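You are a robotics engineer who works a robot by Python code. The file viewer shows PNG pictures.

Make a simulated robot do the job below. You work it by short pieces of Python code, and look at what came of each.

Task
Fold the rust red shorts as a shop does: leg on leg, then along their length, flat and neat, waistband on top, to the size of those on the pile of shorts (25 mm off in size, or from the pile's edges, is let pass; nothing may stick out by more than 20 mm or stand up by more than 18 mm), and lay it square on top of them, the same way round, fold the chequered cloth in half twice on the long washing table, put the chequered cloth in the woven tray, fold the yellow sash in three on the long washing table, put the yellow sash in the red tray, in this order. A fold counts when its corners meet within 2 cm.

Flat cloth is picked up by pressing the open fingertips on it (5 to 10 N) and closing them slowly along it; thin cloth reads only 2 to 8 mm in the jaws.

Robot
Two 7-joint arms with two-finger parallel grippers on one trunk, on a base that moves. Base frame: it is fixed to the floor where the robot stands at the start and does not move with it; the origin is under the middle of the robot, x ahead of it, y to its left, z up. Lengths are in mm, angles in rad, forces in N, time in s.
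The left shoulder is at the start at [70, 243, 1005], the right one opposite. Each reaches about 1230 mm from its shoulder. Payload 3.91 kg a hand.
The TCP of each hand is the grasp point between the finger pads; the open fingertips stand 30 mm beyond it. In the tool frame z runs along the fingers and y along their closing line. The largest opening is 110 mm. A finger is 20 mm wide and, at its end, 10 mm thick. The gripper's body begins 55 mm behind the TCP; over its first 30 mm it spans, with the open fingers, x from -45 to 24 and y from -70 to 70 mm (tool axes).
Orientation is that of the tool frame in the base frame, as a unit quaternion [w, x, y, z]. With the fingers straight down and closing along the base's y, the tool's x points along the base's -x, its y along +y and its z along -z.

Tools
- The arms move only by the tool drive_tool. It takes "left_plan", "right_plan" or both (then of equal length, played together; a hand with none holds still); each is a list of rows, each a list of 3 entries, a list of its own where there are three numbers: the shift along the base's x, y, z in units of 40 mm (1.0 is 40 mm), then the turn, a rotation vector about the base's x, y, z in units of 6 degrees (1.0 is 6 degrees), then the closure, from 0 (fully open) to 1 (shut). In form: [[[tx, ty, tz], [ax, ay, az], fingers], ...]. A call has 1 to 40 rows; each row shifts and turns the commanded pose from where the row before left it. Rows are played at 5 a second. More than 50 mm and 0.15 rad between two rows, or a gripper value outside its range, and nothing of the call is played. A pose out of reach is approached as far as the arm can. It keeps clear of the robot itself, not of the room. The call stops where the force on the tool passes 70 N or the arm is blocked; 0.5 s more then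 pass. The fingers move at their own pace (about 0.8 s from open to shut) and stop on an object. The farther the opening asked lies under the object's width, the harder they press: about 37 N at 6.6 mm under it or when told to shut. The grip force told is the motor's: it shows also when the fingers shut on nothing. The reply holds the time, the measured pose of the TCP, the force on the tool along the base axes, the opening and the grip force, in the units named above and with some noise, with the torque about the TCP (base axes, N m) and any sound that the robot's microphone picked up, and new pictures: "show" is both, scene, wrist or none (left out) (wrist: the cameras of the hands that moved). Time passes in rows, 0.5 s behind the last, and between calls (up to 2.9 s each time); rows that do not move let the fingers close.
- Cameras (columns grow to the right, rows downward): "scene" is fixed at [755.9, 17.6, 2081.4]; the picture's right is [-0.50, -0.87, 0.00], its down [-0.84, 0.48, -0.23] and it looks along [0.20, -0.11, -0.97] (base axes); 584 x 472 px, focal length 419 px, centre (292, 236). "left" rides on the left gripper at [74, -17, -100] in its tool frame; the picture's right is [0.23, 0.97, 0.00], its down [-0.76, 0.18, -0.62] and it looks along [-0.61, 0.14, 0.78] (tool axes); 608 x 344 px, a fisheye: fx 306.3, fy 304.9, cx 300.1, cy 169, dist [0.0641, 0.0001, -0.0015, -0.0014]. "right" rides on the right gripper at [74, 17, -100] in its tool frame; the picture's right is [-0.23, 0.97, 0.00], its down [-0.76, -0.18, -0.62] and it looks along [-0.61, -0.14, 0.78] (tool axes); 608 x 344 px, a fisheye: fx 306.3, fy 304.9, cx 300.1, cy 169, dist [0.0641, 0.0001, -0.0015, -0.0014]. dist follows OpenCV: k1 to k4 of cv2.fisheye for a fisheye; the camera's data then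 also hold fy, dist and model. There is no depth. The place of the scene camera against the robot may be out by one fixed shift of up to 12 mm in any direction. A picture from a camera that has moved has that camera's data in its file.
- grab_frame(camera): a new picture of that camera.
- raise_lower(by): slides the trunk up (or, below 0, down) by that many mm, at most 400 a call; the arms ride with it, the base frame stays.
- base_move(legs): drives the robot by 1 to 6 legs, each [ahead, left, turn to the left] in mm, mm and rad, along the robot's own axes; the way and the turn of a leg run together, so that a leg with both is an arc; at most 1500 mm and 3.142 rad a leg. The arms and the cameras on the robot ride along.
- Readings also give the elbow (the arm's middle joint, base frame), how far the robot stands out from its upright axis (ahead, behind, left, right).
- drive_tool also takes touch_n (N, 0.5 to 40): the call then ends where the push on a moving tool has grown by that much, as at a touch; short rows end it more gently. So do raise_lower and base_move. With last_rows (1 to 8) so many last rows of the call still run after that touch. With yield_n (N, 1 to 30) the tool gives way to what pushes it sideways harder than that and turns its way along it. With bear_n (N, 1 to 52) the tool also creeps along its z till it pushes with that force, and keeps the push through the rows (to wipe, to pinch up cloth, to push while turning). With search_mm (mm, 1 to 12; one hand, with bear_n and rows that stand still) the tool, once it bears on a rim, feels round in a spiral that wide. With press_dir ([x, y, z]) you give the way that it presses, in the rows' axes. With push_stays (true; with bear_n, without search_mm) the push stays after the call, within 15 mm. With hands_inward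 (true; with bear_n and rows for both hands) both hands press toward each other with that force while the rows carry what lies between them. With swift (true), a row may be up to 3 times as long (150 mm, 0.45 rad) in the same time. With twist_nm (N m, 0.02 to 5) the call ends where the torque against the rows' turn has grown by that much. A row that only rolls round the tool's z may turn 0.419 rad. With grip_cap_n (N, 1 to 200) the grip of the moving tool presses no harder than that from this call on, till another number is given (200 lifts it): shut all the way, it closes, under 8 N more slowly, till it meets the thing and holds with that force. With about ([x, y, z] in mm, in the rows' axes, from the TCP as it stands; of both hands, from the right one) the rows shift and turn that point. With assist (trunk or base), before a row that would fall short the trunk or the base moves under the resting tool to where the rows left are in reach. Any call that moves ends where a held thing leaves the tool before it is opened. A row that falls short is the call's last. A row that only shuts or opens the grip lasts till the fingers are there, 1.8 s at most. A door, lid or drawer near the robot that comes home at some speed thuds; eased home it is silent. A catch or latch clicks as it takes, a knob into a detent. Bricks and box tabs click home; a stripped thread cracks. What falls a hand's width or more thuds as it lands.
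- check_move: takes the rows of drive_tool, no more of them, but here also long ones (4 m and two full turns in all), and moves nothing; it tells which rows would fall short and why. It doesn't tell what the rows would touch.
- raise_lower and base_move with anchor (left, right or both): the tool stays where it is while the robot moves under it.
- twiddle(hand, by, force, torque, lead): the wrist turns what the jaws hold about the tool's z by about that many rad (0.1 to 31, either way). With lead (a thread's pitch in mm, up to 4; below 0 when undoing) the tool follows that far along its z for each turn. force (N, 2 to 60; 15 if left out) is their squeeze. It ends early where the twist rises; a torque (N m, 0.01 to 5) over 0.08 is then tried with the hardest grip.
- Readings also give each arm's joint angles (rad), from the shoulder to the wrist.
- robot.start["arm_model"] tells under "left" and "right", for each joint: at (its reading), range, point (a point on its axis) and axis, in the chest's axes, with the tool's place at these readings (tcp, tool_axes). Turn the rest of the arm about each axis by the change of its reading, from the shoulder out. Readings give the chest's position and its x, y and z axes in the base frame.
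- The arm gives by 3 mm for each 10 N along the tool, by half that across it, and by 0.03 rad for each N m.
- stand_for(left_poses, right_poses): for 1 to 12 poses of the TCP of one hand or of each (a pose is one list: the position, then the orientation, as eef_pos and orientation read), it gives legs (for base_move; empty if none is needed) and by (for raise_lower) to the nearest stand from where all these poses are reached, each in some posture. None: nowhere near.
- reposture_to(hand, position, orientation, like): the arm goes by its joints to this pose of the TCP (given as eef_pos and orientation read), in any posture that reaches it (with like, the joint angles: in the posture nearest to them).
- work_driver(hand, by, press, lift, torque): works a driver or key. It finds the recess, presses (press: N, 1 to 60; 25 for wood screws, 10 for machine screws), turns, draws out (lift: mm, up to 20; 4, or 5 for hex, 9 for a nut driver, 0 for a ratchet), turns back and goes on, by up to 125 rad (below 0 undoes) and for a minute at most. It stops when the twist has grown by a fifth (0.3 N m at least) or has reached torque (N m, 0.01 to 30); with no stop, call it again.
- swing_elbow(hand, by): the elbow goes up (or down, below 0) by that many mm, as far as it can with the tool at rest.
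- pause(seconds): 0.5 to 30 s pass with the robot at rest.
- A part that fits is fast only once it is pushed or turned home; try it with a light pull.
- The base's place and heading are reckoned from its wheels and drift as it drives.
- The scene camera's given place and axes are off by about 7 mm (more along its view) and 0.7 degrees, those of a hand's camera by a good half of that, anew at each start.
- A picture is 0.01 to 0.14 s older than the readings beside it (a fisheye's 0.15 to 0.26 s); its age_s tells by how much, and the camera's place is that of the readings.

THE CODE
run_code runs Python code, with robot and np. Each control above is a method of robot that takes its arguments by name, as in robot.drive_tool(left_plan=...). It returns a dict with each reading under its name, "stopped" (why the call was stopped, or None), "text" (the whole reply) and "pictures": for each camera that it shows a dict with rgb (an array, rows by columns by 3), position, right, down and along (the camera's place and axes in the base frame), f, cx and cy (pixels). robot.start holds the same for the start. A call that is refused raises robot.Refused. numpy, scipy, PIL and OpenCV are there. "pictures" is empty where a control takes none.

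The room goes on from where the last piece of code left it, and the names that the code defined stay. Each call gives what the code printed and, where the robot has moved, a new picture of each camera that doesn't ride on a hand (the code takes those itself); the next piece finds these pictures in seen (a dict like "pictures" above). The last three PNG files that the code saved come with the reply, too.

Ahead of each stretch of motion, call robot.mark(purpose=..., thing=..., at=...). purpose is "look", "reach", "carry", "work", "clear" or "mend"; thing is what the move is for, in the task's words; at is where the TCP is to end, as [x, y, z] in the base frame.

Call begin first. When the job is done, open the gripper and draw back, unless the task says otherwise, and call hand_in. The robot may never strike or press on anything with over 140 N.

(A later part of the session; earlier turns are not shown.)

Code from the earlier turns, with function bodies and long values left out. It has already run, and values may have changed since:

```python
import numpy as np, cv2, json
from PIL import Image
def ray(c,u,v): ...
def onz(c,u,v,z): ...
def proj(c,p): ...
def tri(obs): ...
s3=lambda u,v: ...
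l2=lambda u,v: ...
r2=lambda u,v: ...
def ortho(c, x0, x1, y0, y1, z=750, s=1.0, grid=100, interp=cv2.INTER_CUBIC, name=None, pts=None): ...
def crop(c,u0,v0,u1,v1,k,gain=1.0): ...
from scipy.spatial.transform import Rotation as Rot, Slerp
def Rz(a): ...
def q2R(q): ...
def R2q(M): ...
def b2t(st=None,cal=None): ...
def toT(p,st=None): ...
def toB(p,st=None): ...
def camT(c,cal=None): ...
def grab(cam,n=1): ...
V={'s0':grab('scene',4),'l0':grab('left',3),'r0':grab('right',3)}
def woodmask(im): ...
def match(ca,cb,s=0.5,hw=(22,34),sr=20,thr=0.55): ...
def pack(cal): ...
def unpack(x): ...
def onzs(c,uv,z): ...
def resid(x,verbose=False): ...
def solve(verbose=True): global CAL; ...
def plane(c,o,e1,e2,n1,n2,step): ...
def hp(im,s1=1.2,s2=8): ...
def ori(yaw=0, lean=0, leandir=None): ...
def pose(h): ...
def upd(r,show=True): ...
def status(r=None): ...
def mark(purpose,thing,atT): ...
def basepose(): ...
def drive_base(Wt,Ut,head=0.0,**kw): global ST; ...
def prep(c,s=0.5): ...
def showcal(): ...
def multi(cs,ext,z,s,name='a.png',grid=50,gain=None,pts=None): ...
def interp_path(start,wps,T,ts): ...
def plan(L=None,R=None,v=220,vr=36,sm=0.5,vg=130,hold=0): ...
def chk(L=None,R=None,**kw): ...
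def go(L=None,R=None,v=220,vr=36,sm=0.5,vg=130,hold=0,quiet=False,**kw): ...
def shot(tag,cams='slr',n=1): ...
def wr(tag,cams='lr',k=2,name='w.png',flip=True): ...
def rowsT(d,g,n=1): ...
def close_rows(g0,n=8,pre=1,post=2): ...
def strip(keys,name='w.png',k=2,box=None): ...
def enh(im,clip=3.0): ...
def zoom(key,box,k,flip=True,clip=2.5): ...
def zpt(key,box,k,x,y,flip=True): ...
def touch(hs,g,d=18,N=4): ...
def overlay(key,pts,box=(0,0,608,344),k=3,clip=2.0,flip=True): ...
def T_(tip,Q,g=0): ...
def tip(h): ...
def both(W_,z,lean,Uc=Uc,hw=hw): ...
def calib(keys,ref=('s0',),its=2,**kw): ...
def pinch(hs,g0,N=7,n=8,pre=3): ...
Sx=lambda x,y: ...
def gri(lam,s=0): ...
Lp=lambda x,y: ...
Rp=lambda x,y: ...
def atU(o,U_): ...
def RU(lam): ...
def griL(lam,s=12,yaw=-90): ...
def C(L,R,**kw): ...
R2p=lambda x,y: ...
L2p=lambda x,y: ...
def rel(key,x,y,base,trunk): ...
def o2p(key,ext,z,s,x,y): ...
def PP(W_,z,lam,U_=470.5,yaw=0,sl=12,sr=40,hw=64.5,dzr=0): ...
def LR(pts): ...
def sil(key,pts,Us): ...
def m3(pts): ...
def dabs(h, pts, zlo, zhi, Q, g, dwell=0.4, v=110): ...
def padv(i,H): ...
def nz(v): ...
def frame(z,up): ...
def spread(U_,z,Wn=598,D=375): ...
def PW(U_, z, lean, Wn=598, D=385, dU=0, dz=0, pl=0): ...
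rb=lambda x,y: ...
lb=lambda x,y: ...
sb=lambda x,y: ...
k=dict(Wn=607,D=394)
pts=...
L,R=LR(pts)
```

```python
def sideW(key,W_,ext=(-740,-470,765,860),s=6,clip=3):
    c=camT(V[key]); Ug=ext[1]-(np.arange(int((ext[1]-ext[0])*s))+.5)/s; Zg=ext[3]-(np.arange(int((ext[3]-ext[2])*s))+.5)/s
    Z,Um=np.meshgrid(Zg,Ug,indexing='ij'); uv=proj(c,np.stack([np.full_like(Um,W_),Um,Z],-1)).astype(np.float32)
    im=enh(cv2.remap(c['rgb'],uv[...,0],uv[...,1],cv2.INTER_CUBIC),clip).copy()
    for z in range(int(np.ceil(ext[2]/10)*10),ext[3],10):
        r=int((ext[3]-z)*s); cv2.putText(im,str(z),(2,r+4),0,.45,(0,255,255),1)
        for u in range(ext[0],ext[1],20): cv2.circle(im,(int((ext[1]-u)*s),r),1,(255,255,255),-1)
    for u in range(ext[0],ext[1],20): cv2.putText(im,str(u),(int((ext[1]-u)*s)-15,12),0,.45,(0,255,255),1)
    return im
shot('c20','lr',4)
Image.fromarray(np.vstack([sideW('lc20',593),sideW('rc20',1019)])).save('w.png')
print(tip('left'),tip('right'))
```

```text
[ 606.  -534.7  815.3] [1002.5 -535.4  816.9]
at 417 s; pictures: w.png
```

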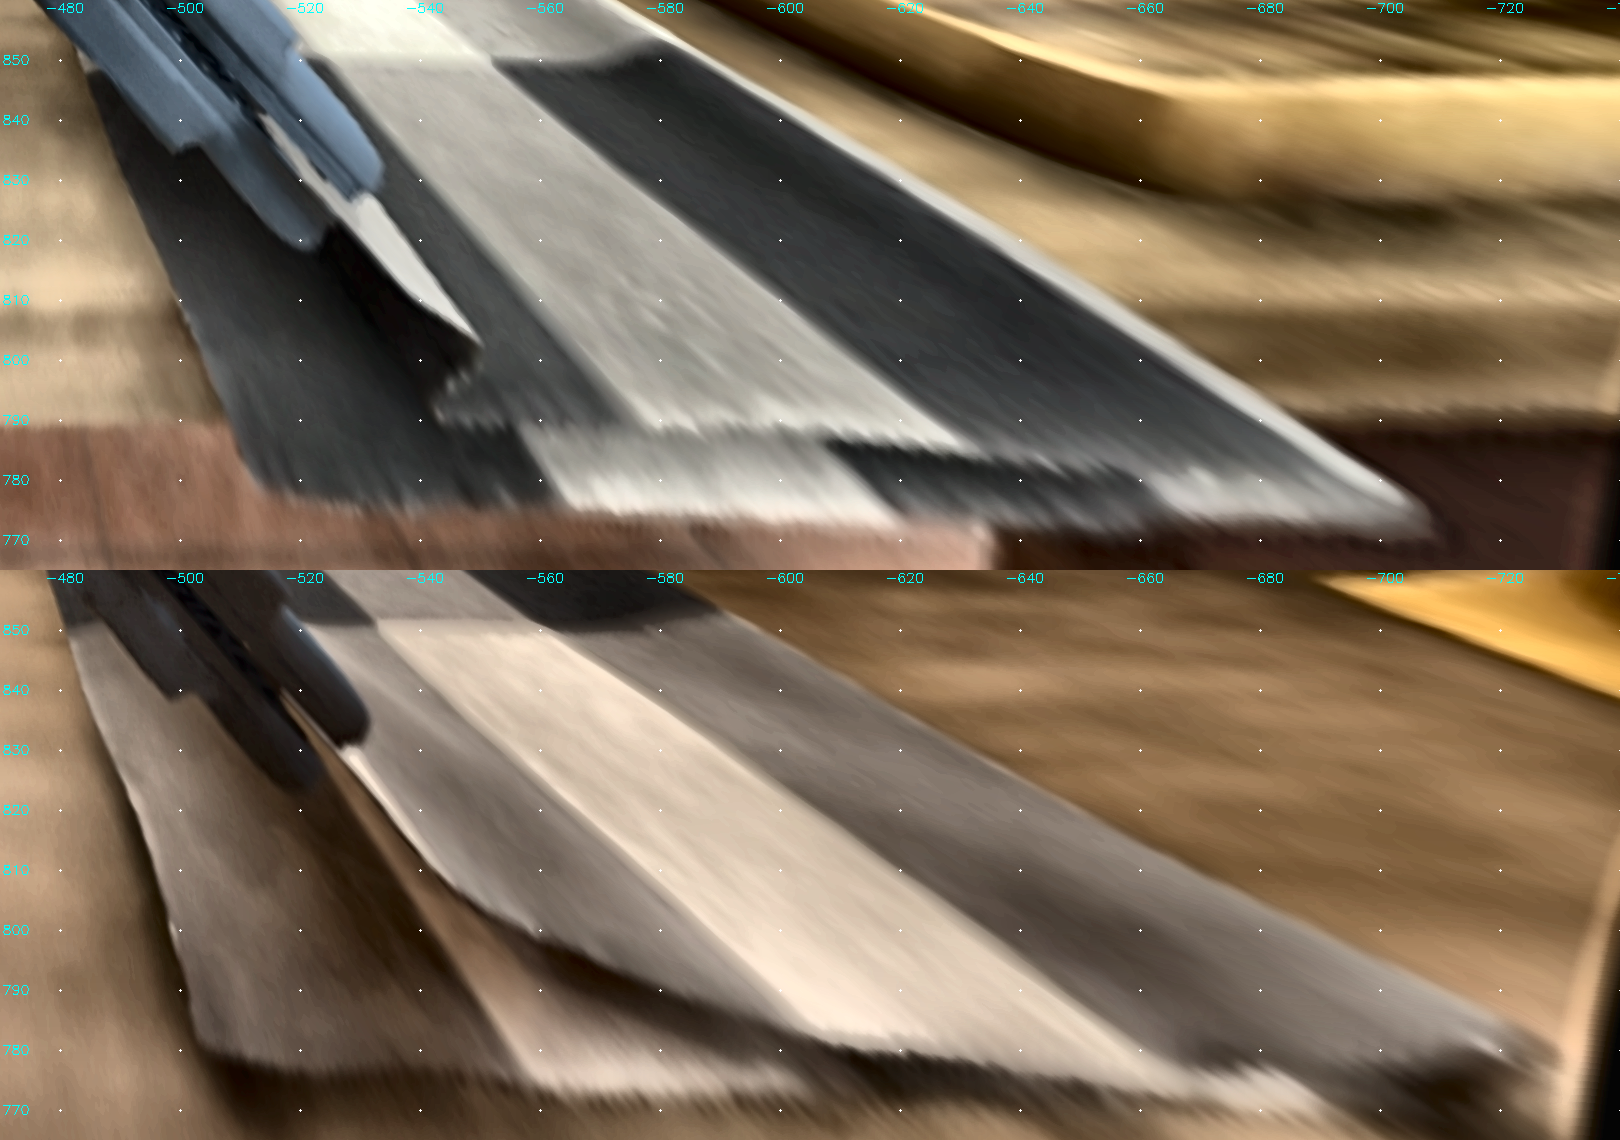

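```python
k=dict(Wn=606,D=396)
pts=[PW(-590,870,-32,**k),PW(-665,935,-15,**k),PW(-728,955,0,dU=6,**k),PW(-734,938,0,dU=10,**k),PW(-698,912,-12,dU=12,**k),PW(-640,868,-28,dU=14,**k),PW(-592,826,-40,dU=14,**k),PW(-545,801,-42,dU=14,**k)]
L,R=LR(pts)
if C(L,R):
    mark('mend','chequered cloth',R[-1][0])
    go(L,R,v=[130,130,120,60,110,120,110,70],sm=0.4,vr=40)
    shot('c21','slr',3)
    Image.fromarray(np.vstack([sideW('lc21',593),sideW('rc21',1019)])).save('w.png')
    multi([V['sc21'],V['lc21'],V['rc21']],(540,1060,-760,-300),783,1.4)
    print(tip('left'),tip('right'))
```

```text
every row is in reach 
  > left joints allow a turn about the tool's z of: [5.934, -2.618]
  > right joints allow a turn about the tool's z of: [5.236, -0.873]
L [ 605.2 -526.5  823.7] z [-0.01, -0.67, -0.74] y [-0.01, 0.74, -0.67] F [0.8 0.1 0.6] open 1.9 grip 37.4 elb [ 568.   68. 1138.] q [0.94, 0.81, -1.84, 2.18, 0.78, -0.56, 1.55]
R [1001.4 -512.7  821.1] z [-0.0, -0.67, -0.74] y [0.0, -0.74, 0.67] F [-0.6 -0.2 -0.3] open 1.8 grip 36.9 elb [ 752. -771. 1188.] q [1.23, 0.04, -1.87, 1.04, 1.08, -1.79, -2.01]
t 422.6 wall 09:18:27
[ 604.9 -546.5  801.4] [1001.3 -532.7  798.8]
at 423 s; pictures: scene, w.png, a.png
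```

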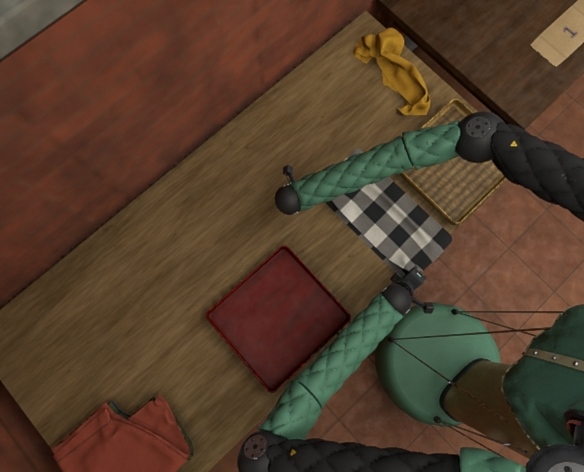

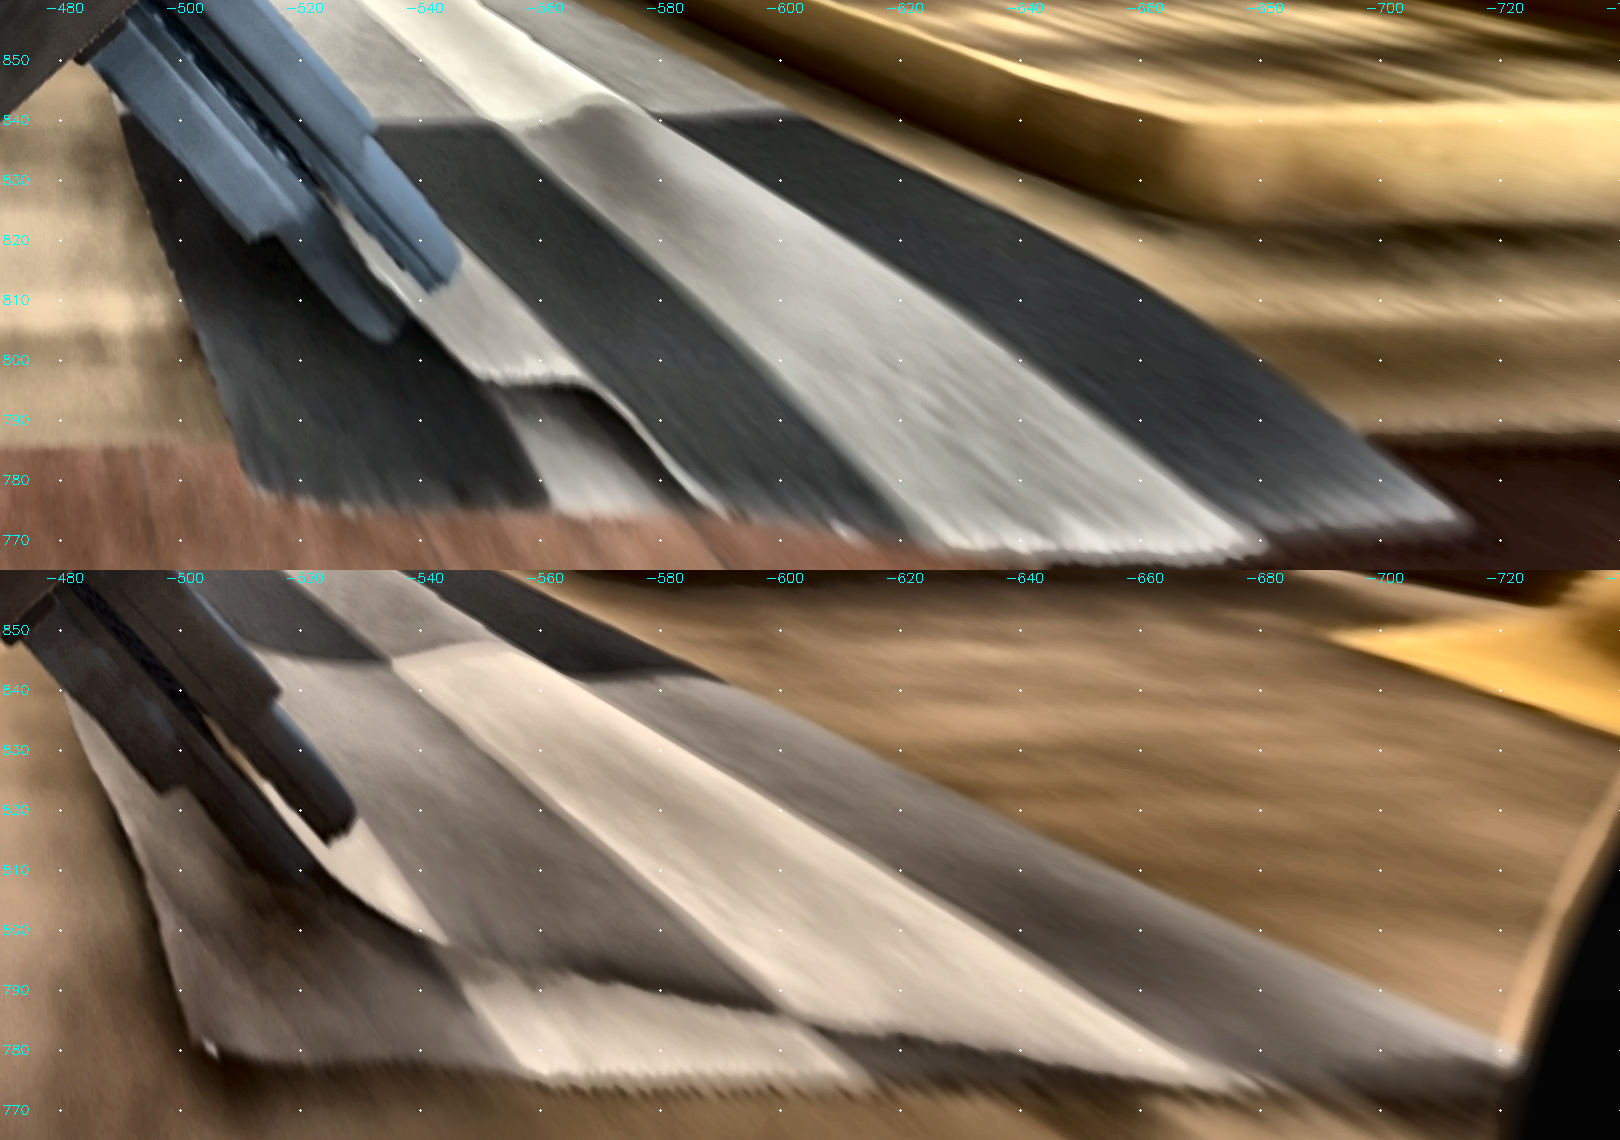

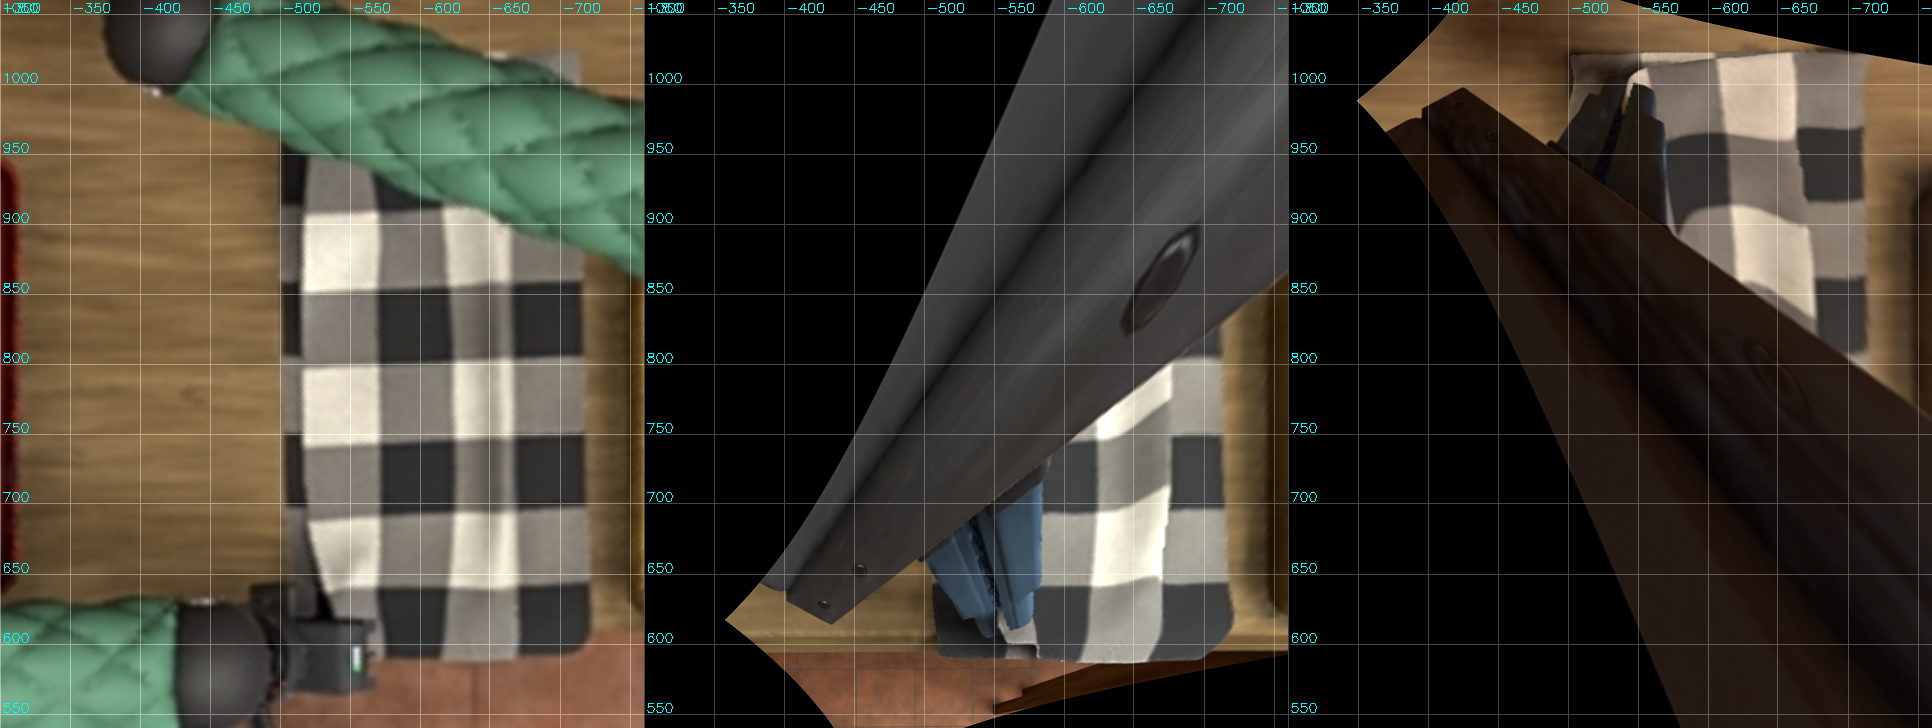

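```python
a0,b0=PW(-537,800,-42,Wn=605,D=399,dU=9)
def sh(w,d,g): return (w[0]+np.array(d,float),w[1],g)
Lw=[sh(a0,[0,0,0],0),sh(a0,[0,0,0],22),sh(a0,[0,52,3],24)]
Rw=[sh(b0,[0,0,0],0),sh(b0,[0,0,0],22),sh(b0,[0,46,3],24)]
QL=griL(68,7);QR=gri(68,9)
L2=[T_([595,-470,850],Rot.from_matrix(a0[1]).as_matrix(),30),T_([585,-480,870],griL(25,-15,-35),45),T_([570,-500,840],griL(50,0,-70),60),T_([572,-518,775],QL,60)]
R2=[T_([990,-470,860],b0[1],30),T_([830,-620,930],gri(0,-15)@Rot.from_rotvec([0,0,-np.deg2rad(50)]).as_matrix(),45),T_([640,-700,890],gri(42,3)@Rot.from_rotvec([0,0,-np.deg2rad(15)]).as_matrix(),60),T_([572,-700,775],QR,60)]
R2.insert(3,T_([575,-700,830],gri(60,8),60)); L2.insert(3,T_([568,-512,805],griL(62,5,-84),60))
for w in R2: print(w[1][:,2].round(2),(-w[1][:,0]).round(2))
C(Lw+L2,Rw+R2)
```

```text
[-0.  -0.7 -0.7] [-1.  0. -0.]
[-0.  -0.3 -1. ] [-0.8  0.6 -0.2]
[ 0.7  0.1 -0.7] [-0.2  1.  -0.1]
[ 0.9  0.1 -0.5] [-0.1  1.   0.1]
[ 0.9  0.2 -0.4] [-0.1  1.   0.1]
    every row is in reach
at 423 s; pictures: scene
```

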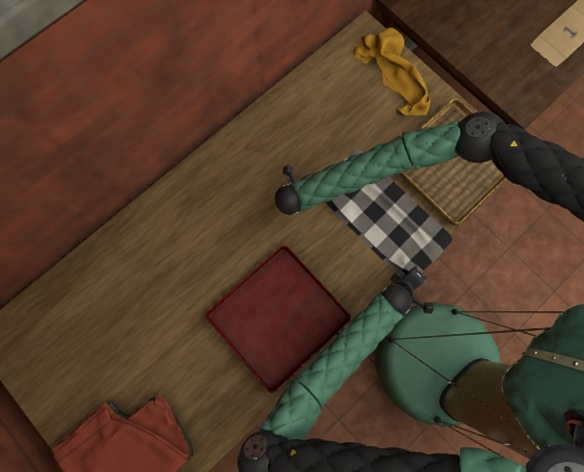

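```python
QL=griL(68,-7)
L2=[T_([595,-470,850],a0[1],30),T_([585,-480,870],griL(25,-24,-35),45),T_([570,-500,845],griL(50,-12,-70),60),T_([568,-512,810],griL(62,-8,-84),60),T_([572,-518,775],QL,60)]
if C(Lw+L2,Rw+R2):
    mark('clear','chequered cloth',Rw[-1][0])
    go(Lw,Rw,v=[30,50,60],vg=50,sm=.25,quiet=True)
    mark('reach','chequered cloth',R2[-1][0])
    go(L2,R2,v=[150,220,220,160,110],vr=41,sm=.4)
    shot('c22','slr',3); wr('c22','lr',2)
    multi([V['sc22']],(520,1060,-780,-440),783,3,grid=20)
```

```text
every row is in reach 
  > left joints allow a turn about the tool's z of: [3.665, -3.491]
  > right joints allow a turn about the tool's z of: [2.793, -3.665]
L [ 545.3 -516.   785.9] z [0.92, -0.12, -0.37] y [0.37, -0.0, 0.93] F [ 0.1  0.4 -0.7] open 59.2 grip 0.0 elb [533. -40. 992.] q [0.67, 0.56, -2.07, 2.14, -0.79, -1.72, 0.33]
R [ 544.1 -706.   784.3] z [0.91, 0.16, -0.37] y [-0.38, 0.0, -0.93] F [ 0.1 -0.6 -0.3] open 59.8 grip 0.1 elb [  436. -1186.  1063.] q [0.6, 0.89, -2.01, 2.21, -0.96, -1.45, 0.4]
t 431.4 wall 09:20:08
at 431 s; pictures: scene, w.png, a.png
```

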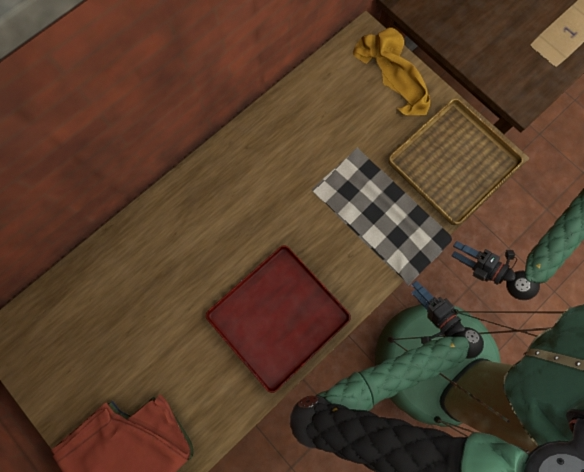

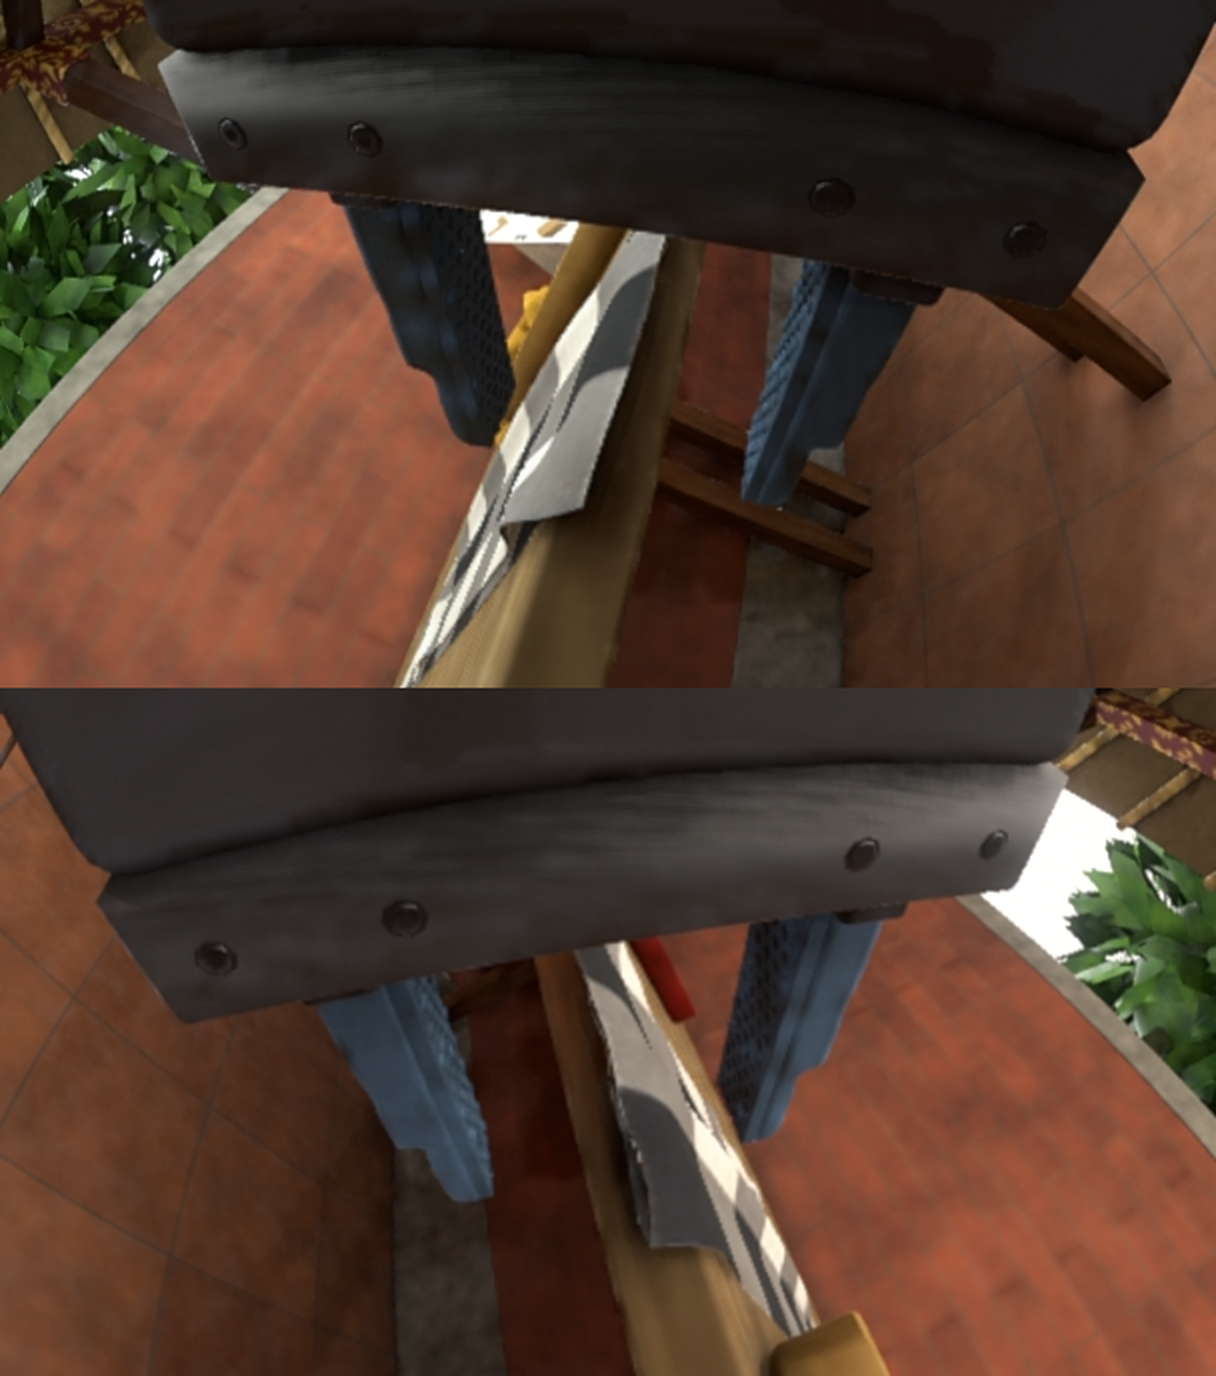

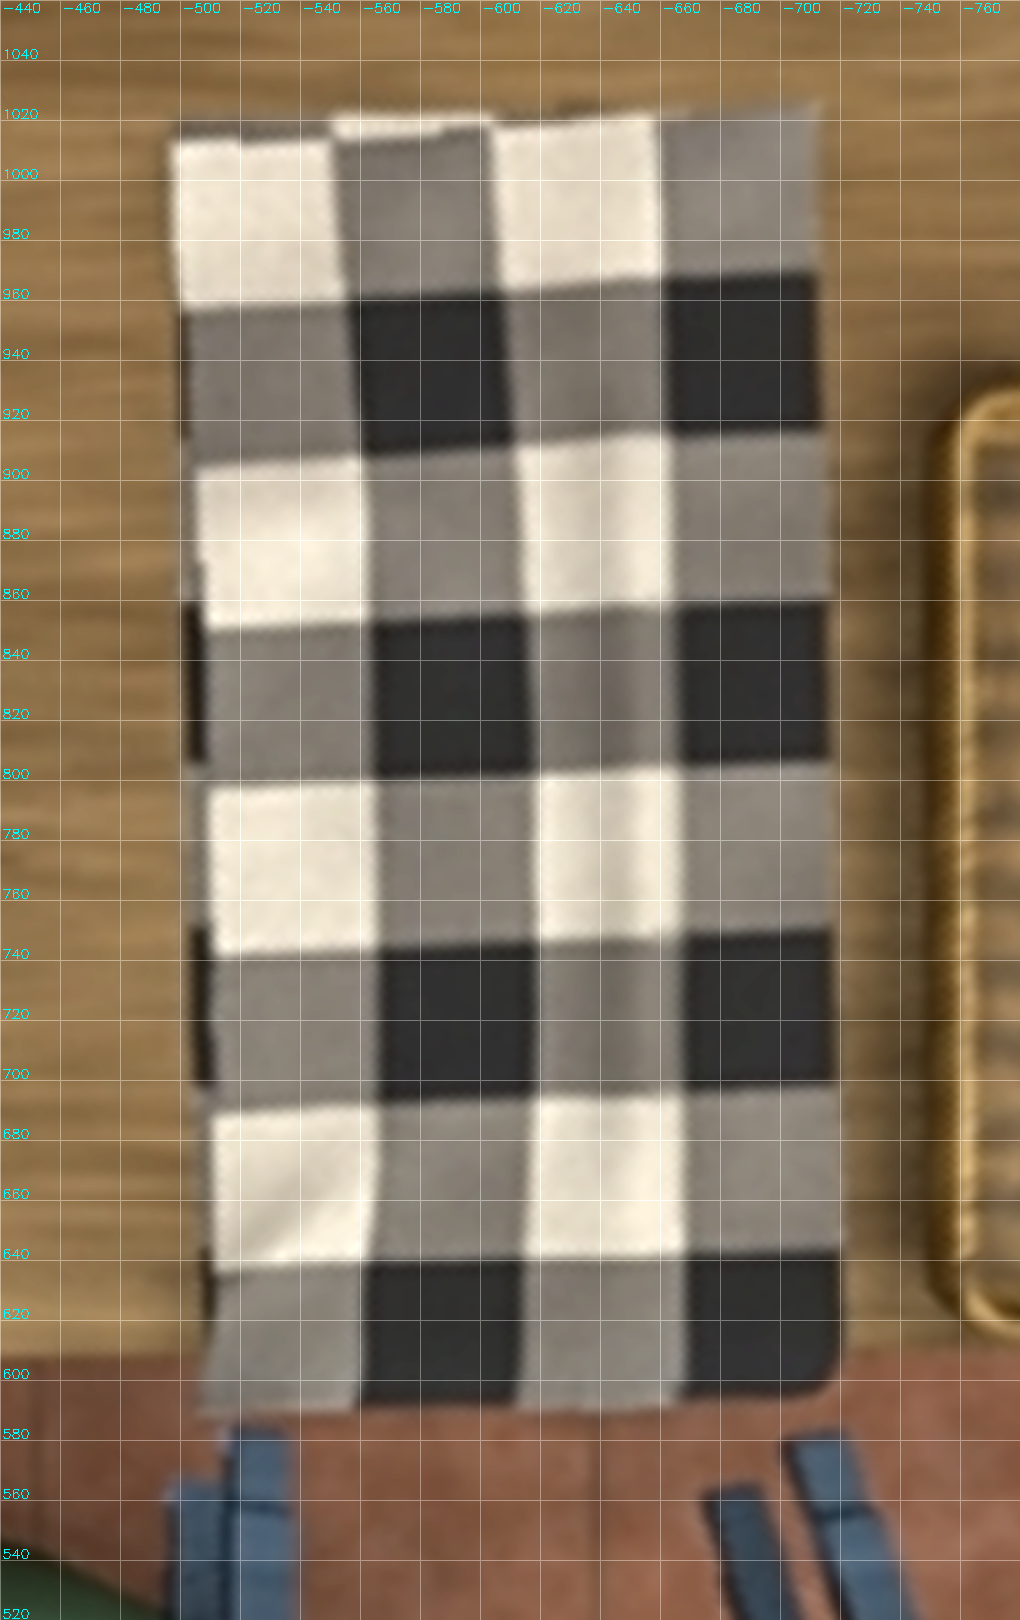

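```python
ext=(520,1060,-780,-440)
so=lambda x,y:o2p('sc22',ext,783,3,x,y)
lb=lambda x,y:zpt('lc22',(0,0),2,x,y); rb=lambda x,y:zpt('rc22',(0,0),2,x,y-688)
print('L corner',tri([lb(583,508),so(200,1413)]))
print('L 1st',tri([lb(629,368),so(355,1408)]))
print('R corner',tri([rb(652,1245),so(822,1392)]))
print('R 1st',tri([rb(620,1092),so(680,1400)]))
print(tip('left'),tip('right'))
Image.fromarray(np.hstack([zoom('lc22',(220,110,380,310),5),zoom('rc22',(250,120,410,320),5)])).save('w.png')
# table edge in these pictures
Image.fromarray(np.hstack([overlay('lc22',[[608,u,z] for u in range(-700,-400,25) for z in (779.3,746.3)],(180,110,380,344),4),overlay('rc22',[[608,u,z] for u in range(-800,-500,25) for z in (779.3,746.3)],(230,110,430,344),4)])).save('a.png')
```

```text
L corner (array([ 588.7, -507.4,  776.2]), [np.float64(1.4), np.float64(1.4)])
L 1st (array([ 590.5, -559.9,  774.7]), [np.float64(1.5), np.float64(1.5)])
R corner (array([ 594.6, -721.4,  768.2]), [np.float64(0.8), np.float64(0.8)])
R 1st (array([ 592.4, -671.2,  773.2]), [np.float64(0.5), np.float64(0.5)])
[ 572.9 -519.6  774.8] [ 571.5 -701.3  773.2]
at 431 s; pictures: w.png, a.png
```

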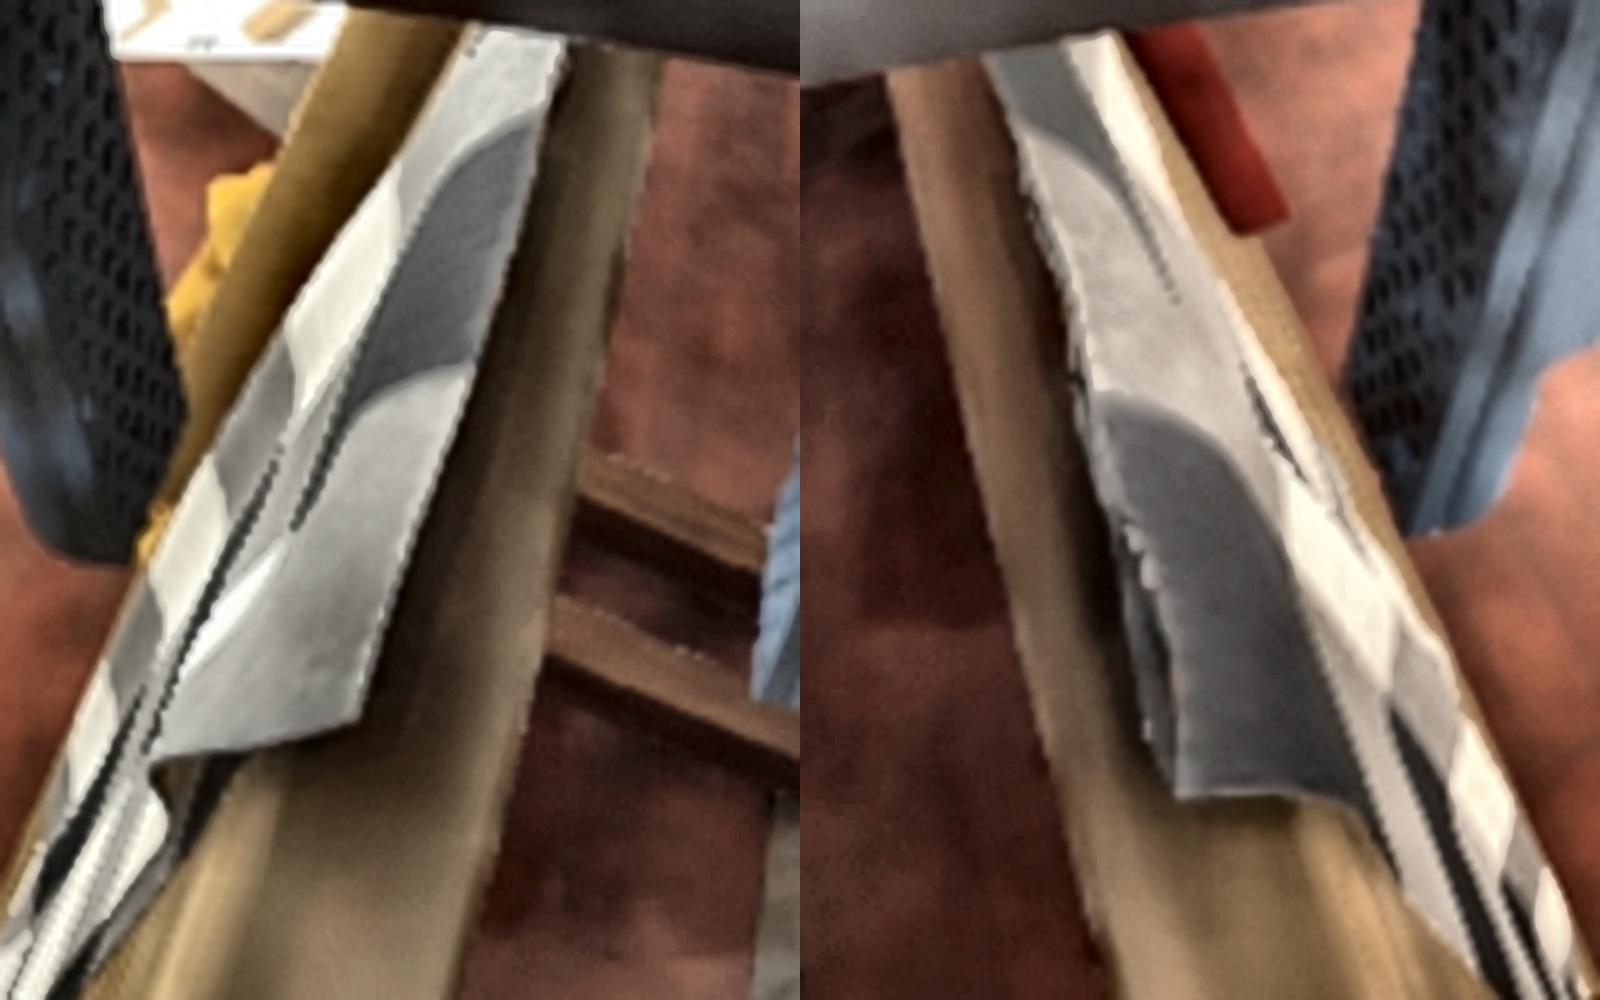

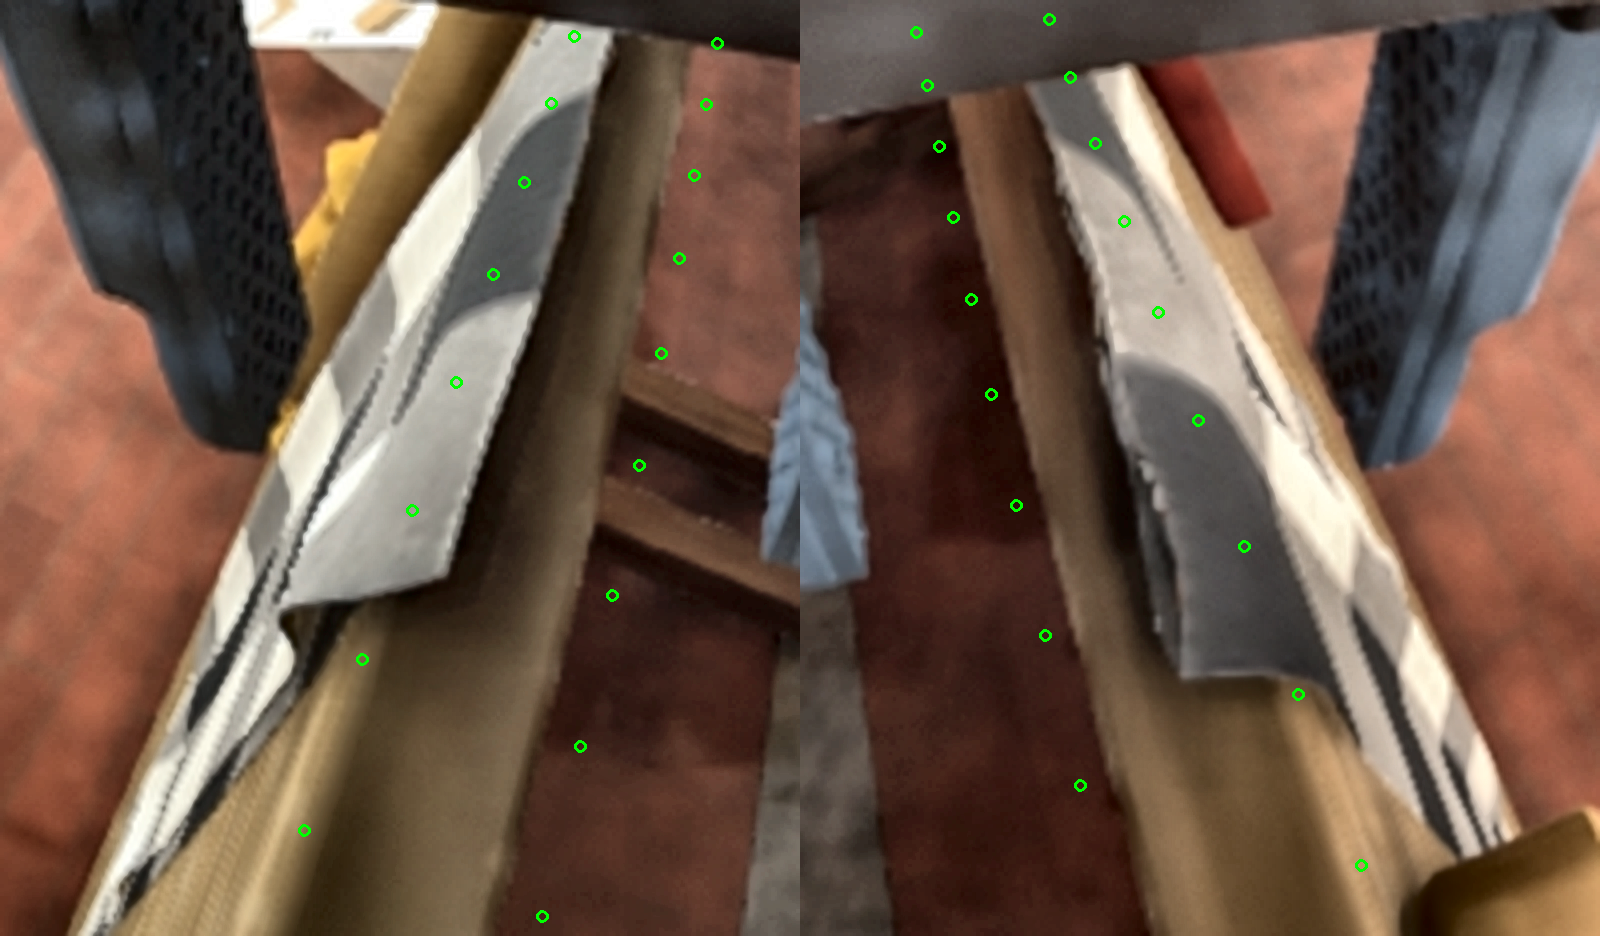

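```python
def scoop(Q,U_,pts):
    n=Q[:,1]*np.sign(Q[2,1])
    return [T_(np.array([w,U_,z])+g/2*n,Q,g) for w,z,g in pts]
pp=[(603,752,50),(604,772,42),(605,792,34),(617,792,26),(618,792,0)]
Lw=scoop(QL,-523,pp); Rw=scoop(QR,-703,pp)
mark('reach','chequered cloth',Rw[-1][0])
go(Lw,Rw,v=[70,50,40,30,30],vg=45,sm=.25,hold=1)
shot('c23','slr',2)
Image.fromarray(np.hstack([zoom('lc23',(220,130,400,330),5),zoom('rc23',(220,130,400,330),5)])).save('w.png')
multi([V['sc23']],(520,760,-780,-440),790,3,grid=20)
print(tip('left'),tip('right'))
```

```text
> left joints allow a turn about the tool's z of: [3.84, -3.665]
  > right joints allow a turn about the tool's z of: [2.793, -3.665]
L [ 589.5 -518.5  804.2] z [0.92, -0.12, -0.37] y [0.38, -0.0, 0.93] F [-0.1  0.5 -0.6] open 2.3 grip 36.9 elb [ 551.  -35. 1010.] q [0.72, 0.57, -2.03, 2.15, -0.72, -1.68, 0.31]
R [ 589.8 -707.9  802.9] z [0.92, 0.16, -0.37] y [-0.38, 0.0, -0.93] F [0.  0.9 0.8] open 2.1 grip 37.4 elb [  455. -1189.  1084.] q [0.66, 0.91, -1.97, 2.22, -0.88, -1.4, 0.38]
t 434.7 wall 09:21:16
[ 617.1 -522.2  793. ] [ 617.3 -703.2  791.8]
at 435 s; pictures: scene, w.png, a.png
```

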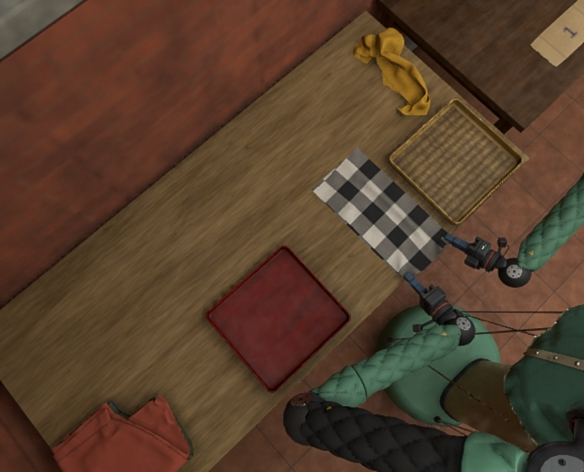

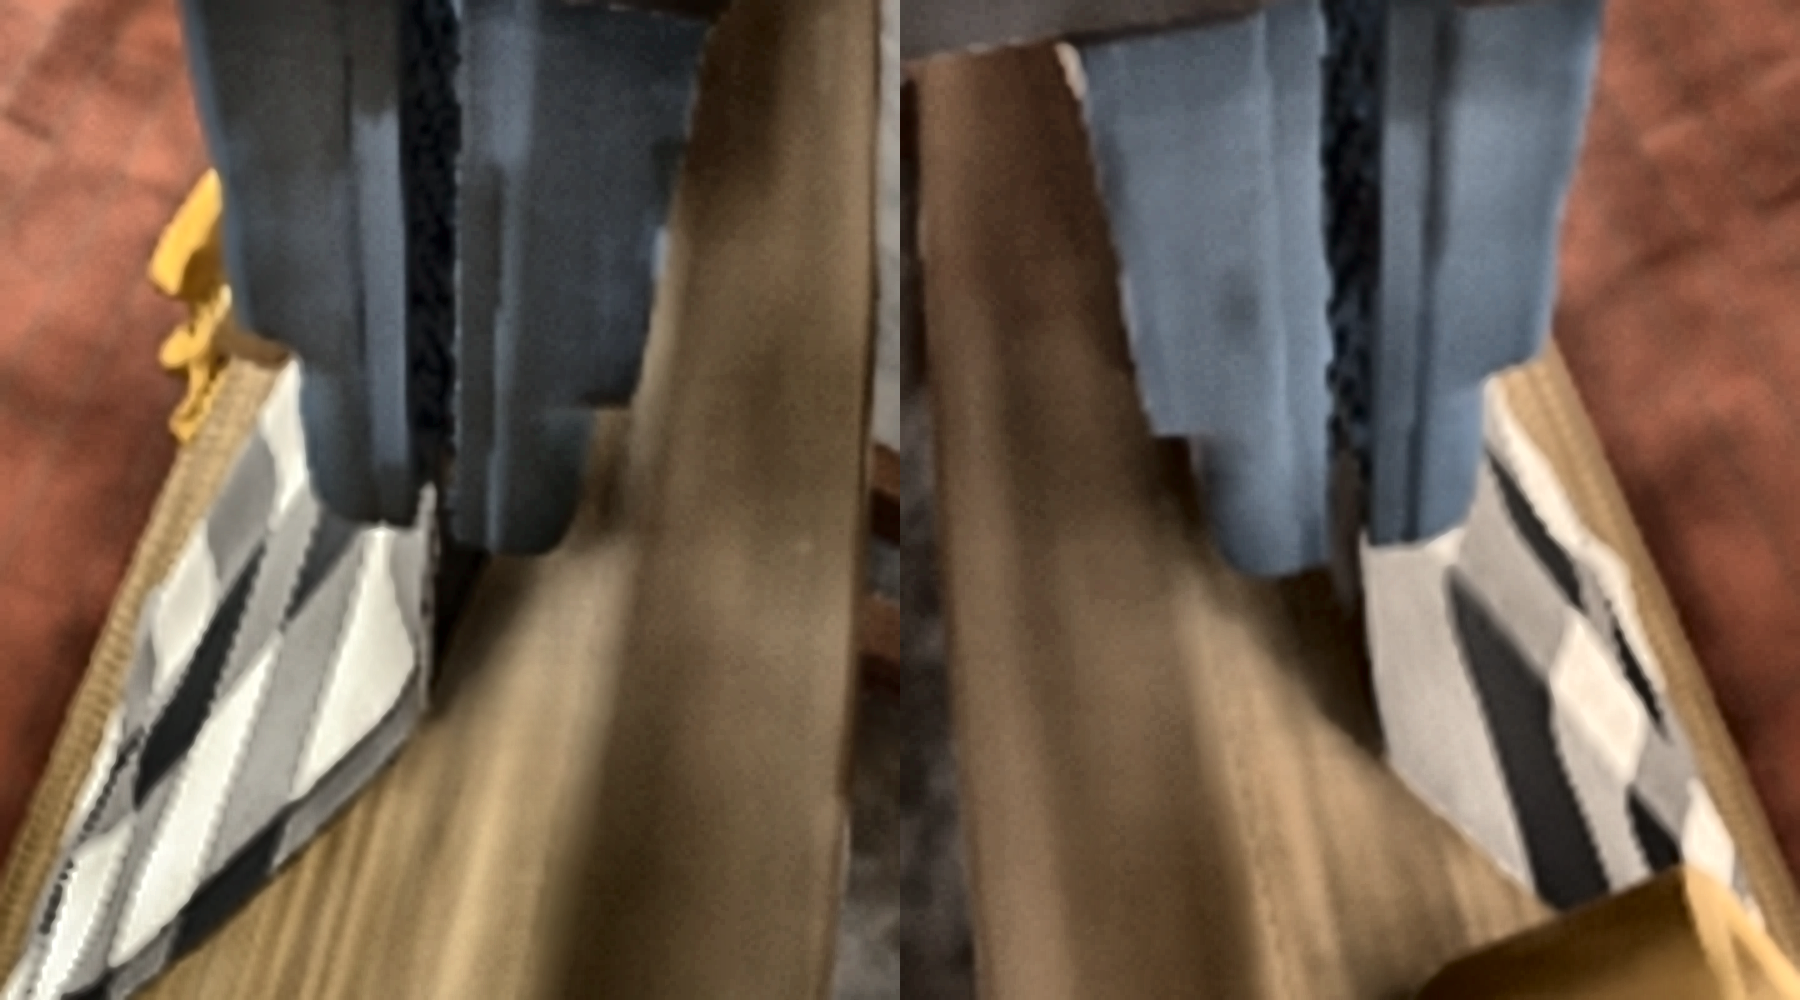

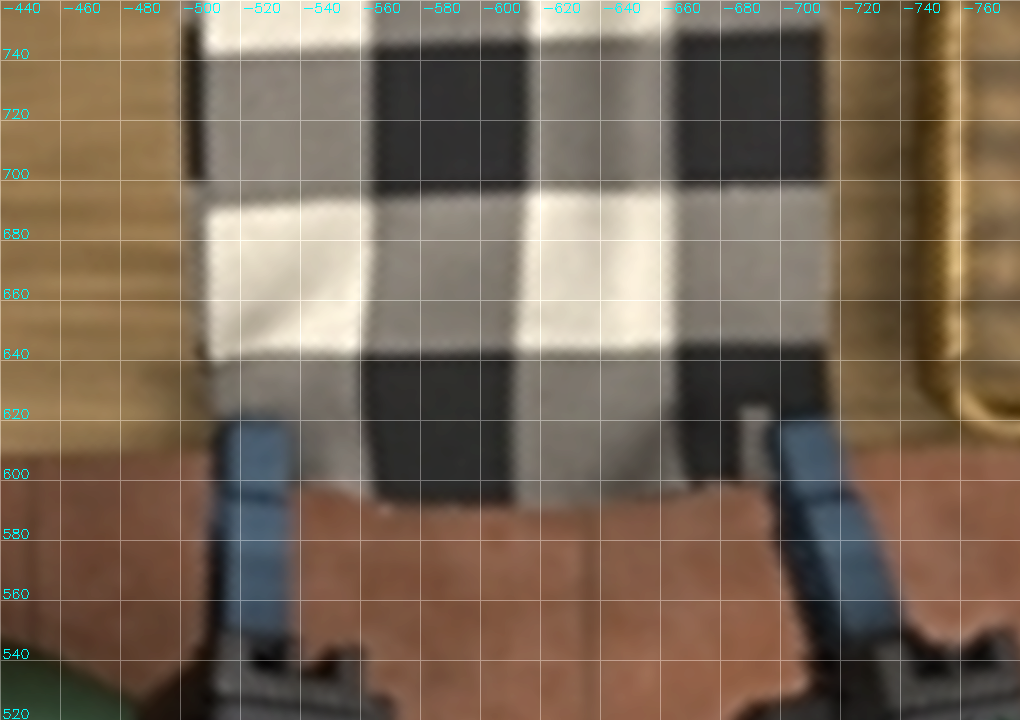

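```python
def PF(W_,z,lam,UL,UR,dW=0,sl=-7,sr=9): return T_([W_,UL,z],griL(lam,sl)),T_([W_+dW,UR,z],gri(lam,sr))
def foldpath(lamE):
    return [PF(622,820,64,-522,-703),PF(655,862,52,-521,-702),PF(725,918,30,-519,-701,1),PF(803,940,6,-517,-699,3),PF(882,912,-16,-515,-698,5),PF(950,852,lamE+8,-514,-697,7),PF(988,806,lamE,-513,-696,8)]
for lamE in (-42,-36):
    print(lamE,C(*LR(foldpath(lamE)+[PF(1045,808,lamE,-513,-696,8)])))
```

```text
every row is in reach 
-42 True
    every row is in reach 
-36 True
at 435 s; pictures: scene
```

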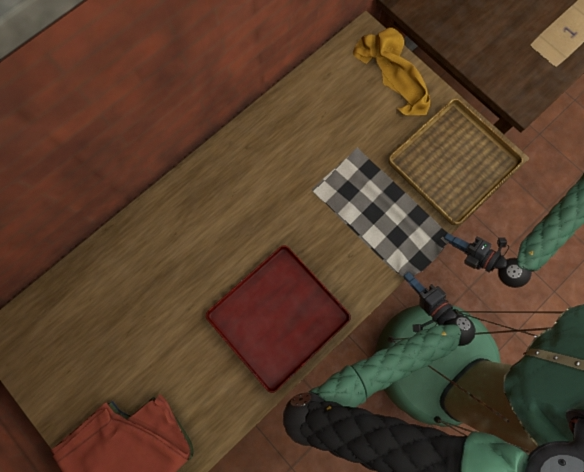

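```python
L,R=LR(foldpath(-42))
mark('work','chequered cloth',R[-1][0])
go(L,R,v=[80,110,140,140,140,120,80],vr=40,sm=.45)
shot('c24','slr',3); wr('c24','lr',2)
multi([V['sc24'],V['lc24'],V['rc24']],(760,1080,-760,-440),785,2,grid=20)
print(tip('left'),tip('right'))
```

```text
> left joints allow a turn about the tool's z of: [2.094, -3.84]
  > right joints allow a turn about the tool's z of: [4.189, -1.92]
L [1007.9 -508.3  824.8] z [-0.66, -0.13, -0.74] y [0.74, 0.0, -0.67] F [ 0.5 -0.2  0.2] open 2.3 grip 37.2 elb [ 723. -218. 1130.] q [1.08, 0.22, -1.42, 0.85, 1.72, -1.78, -0.88]
R [1015.9 -700.   827.8] z [-0.66, 0.16, -0.74] y [-0.75, -0.0, 0.67] F [-0.  -0.5 -0.5] open 2.1 grip 36.7 elb [ 725. -944. 1179.] q [1.19, 0.37, -1.67, 0.9, 1.93, -1.7, -1.02]
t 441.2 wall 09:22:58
[ 988.  -512.2  802.7] [ 996.2 -695.3  805.7]
at 441 s; pictures: scene, w.png, a.png
```

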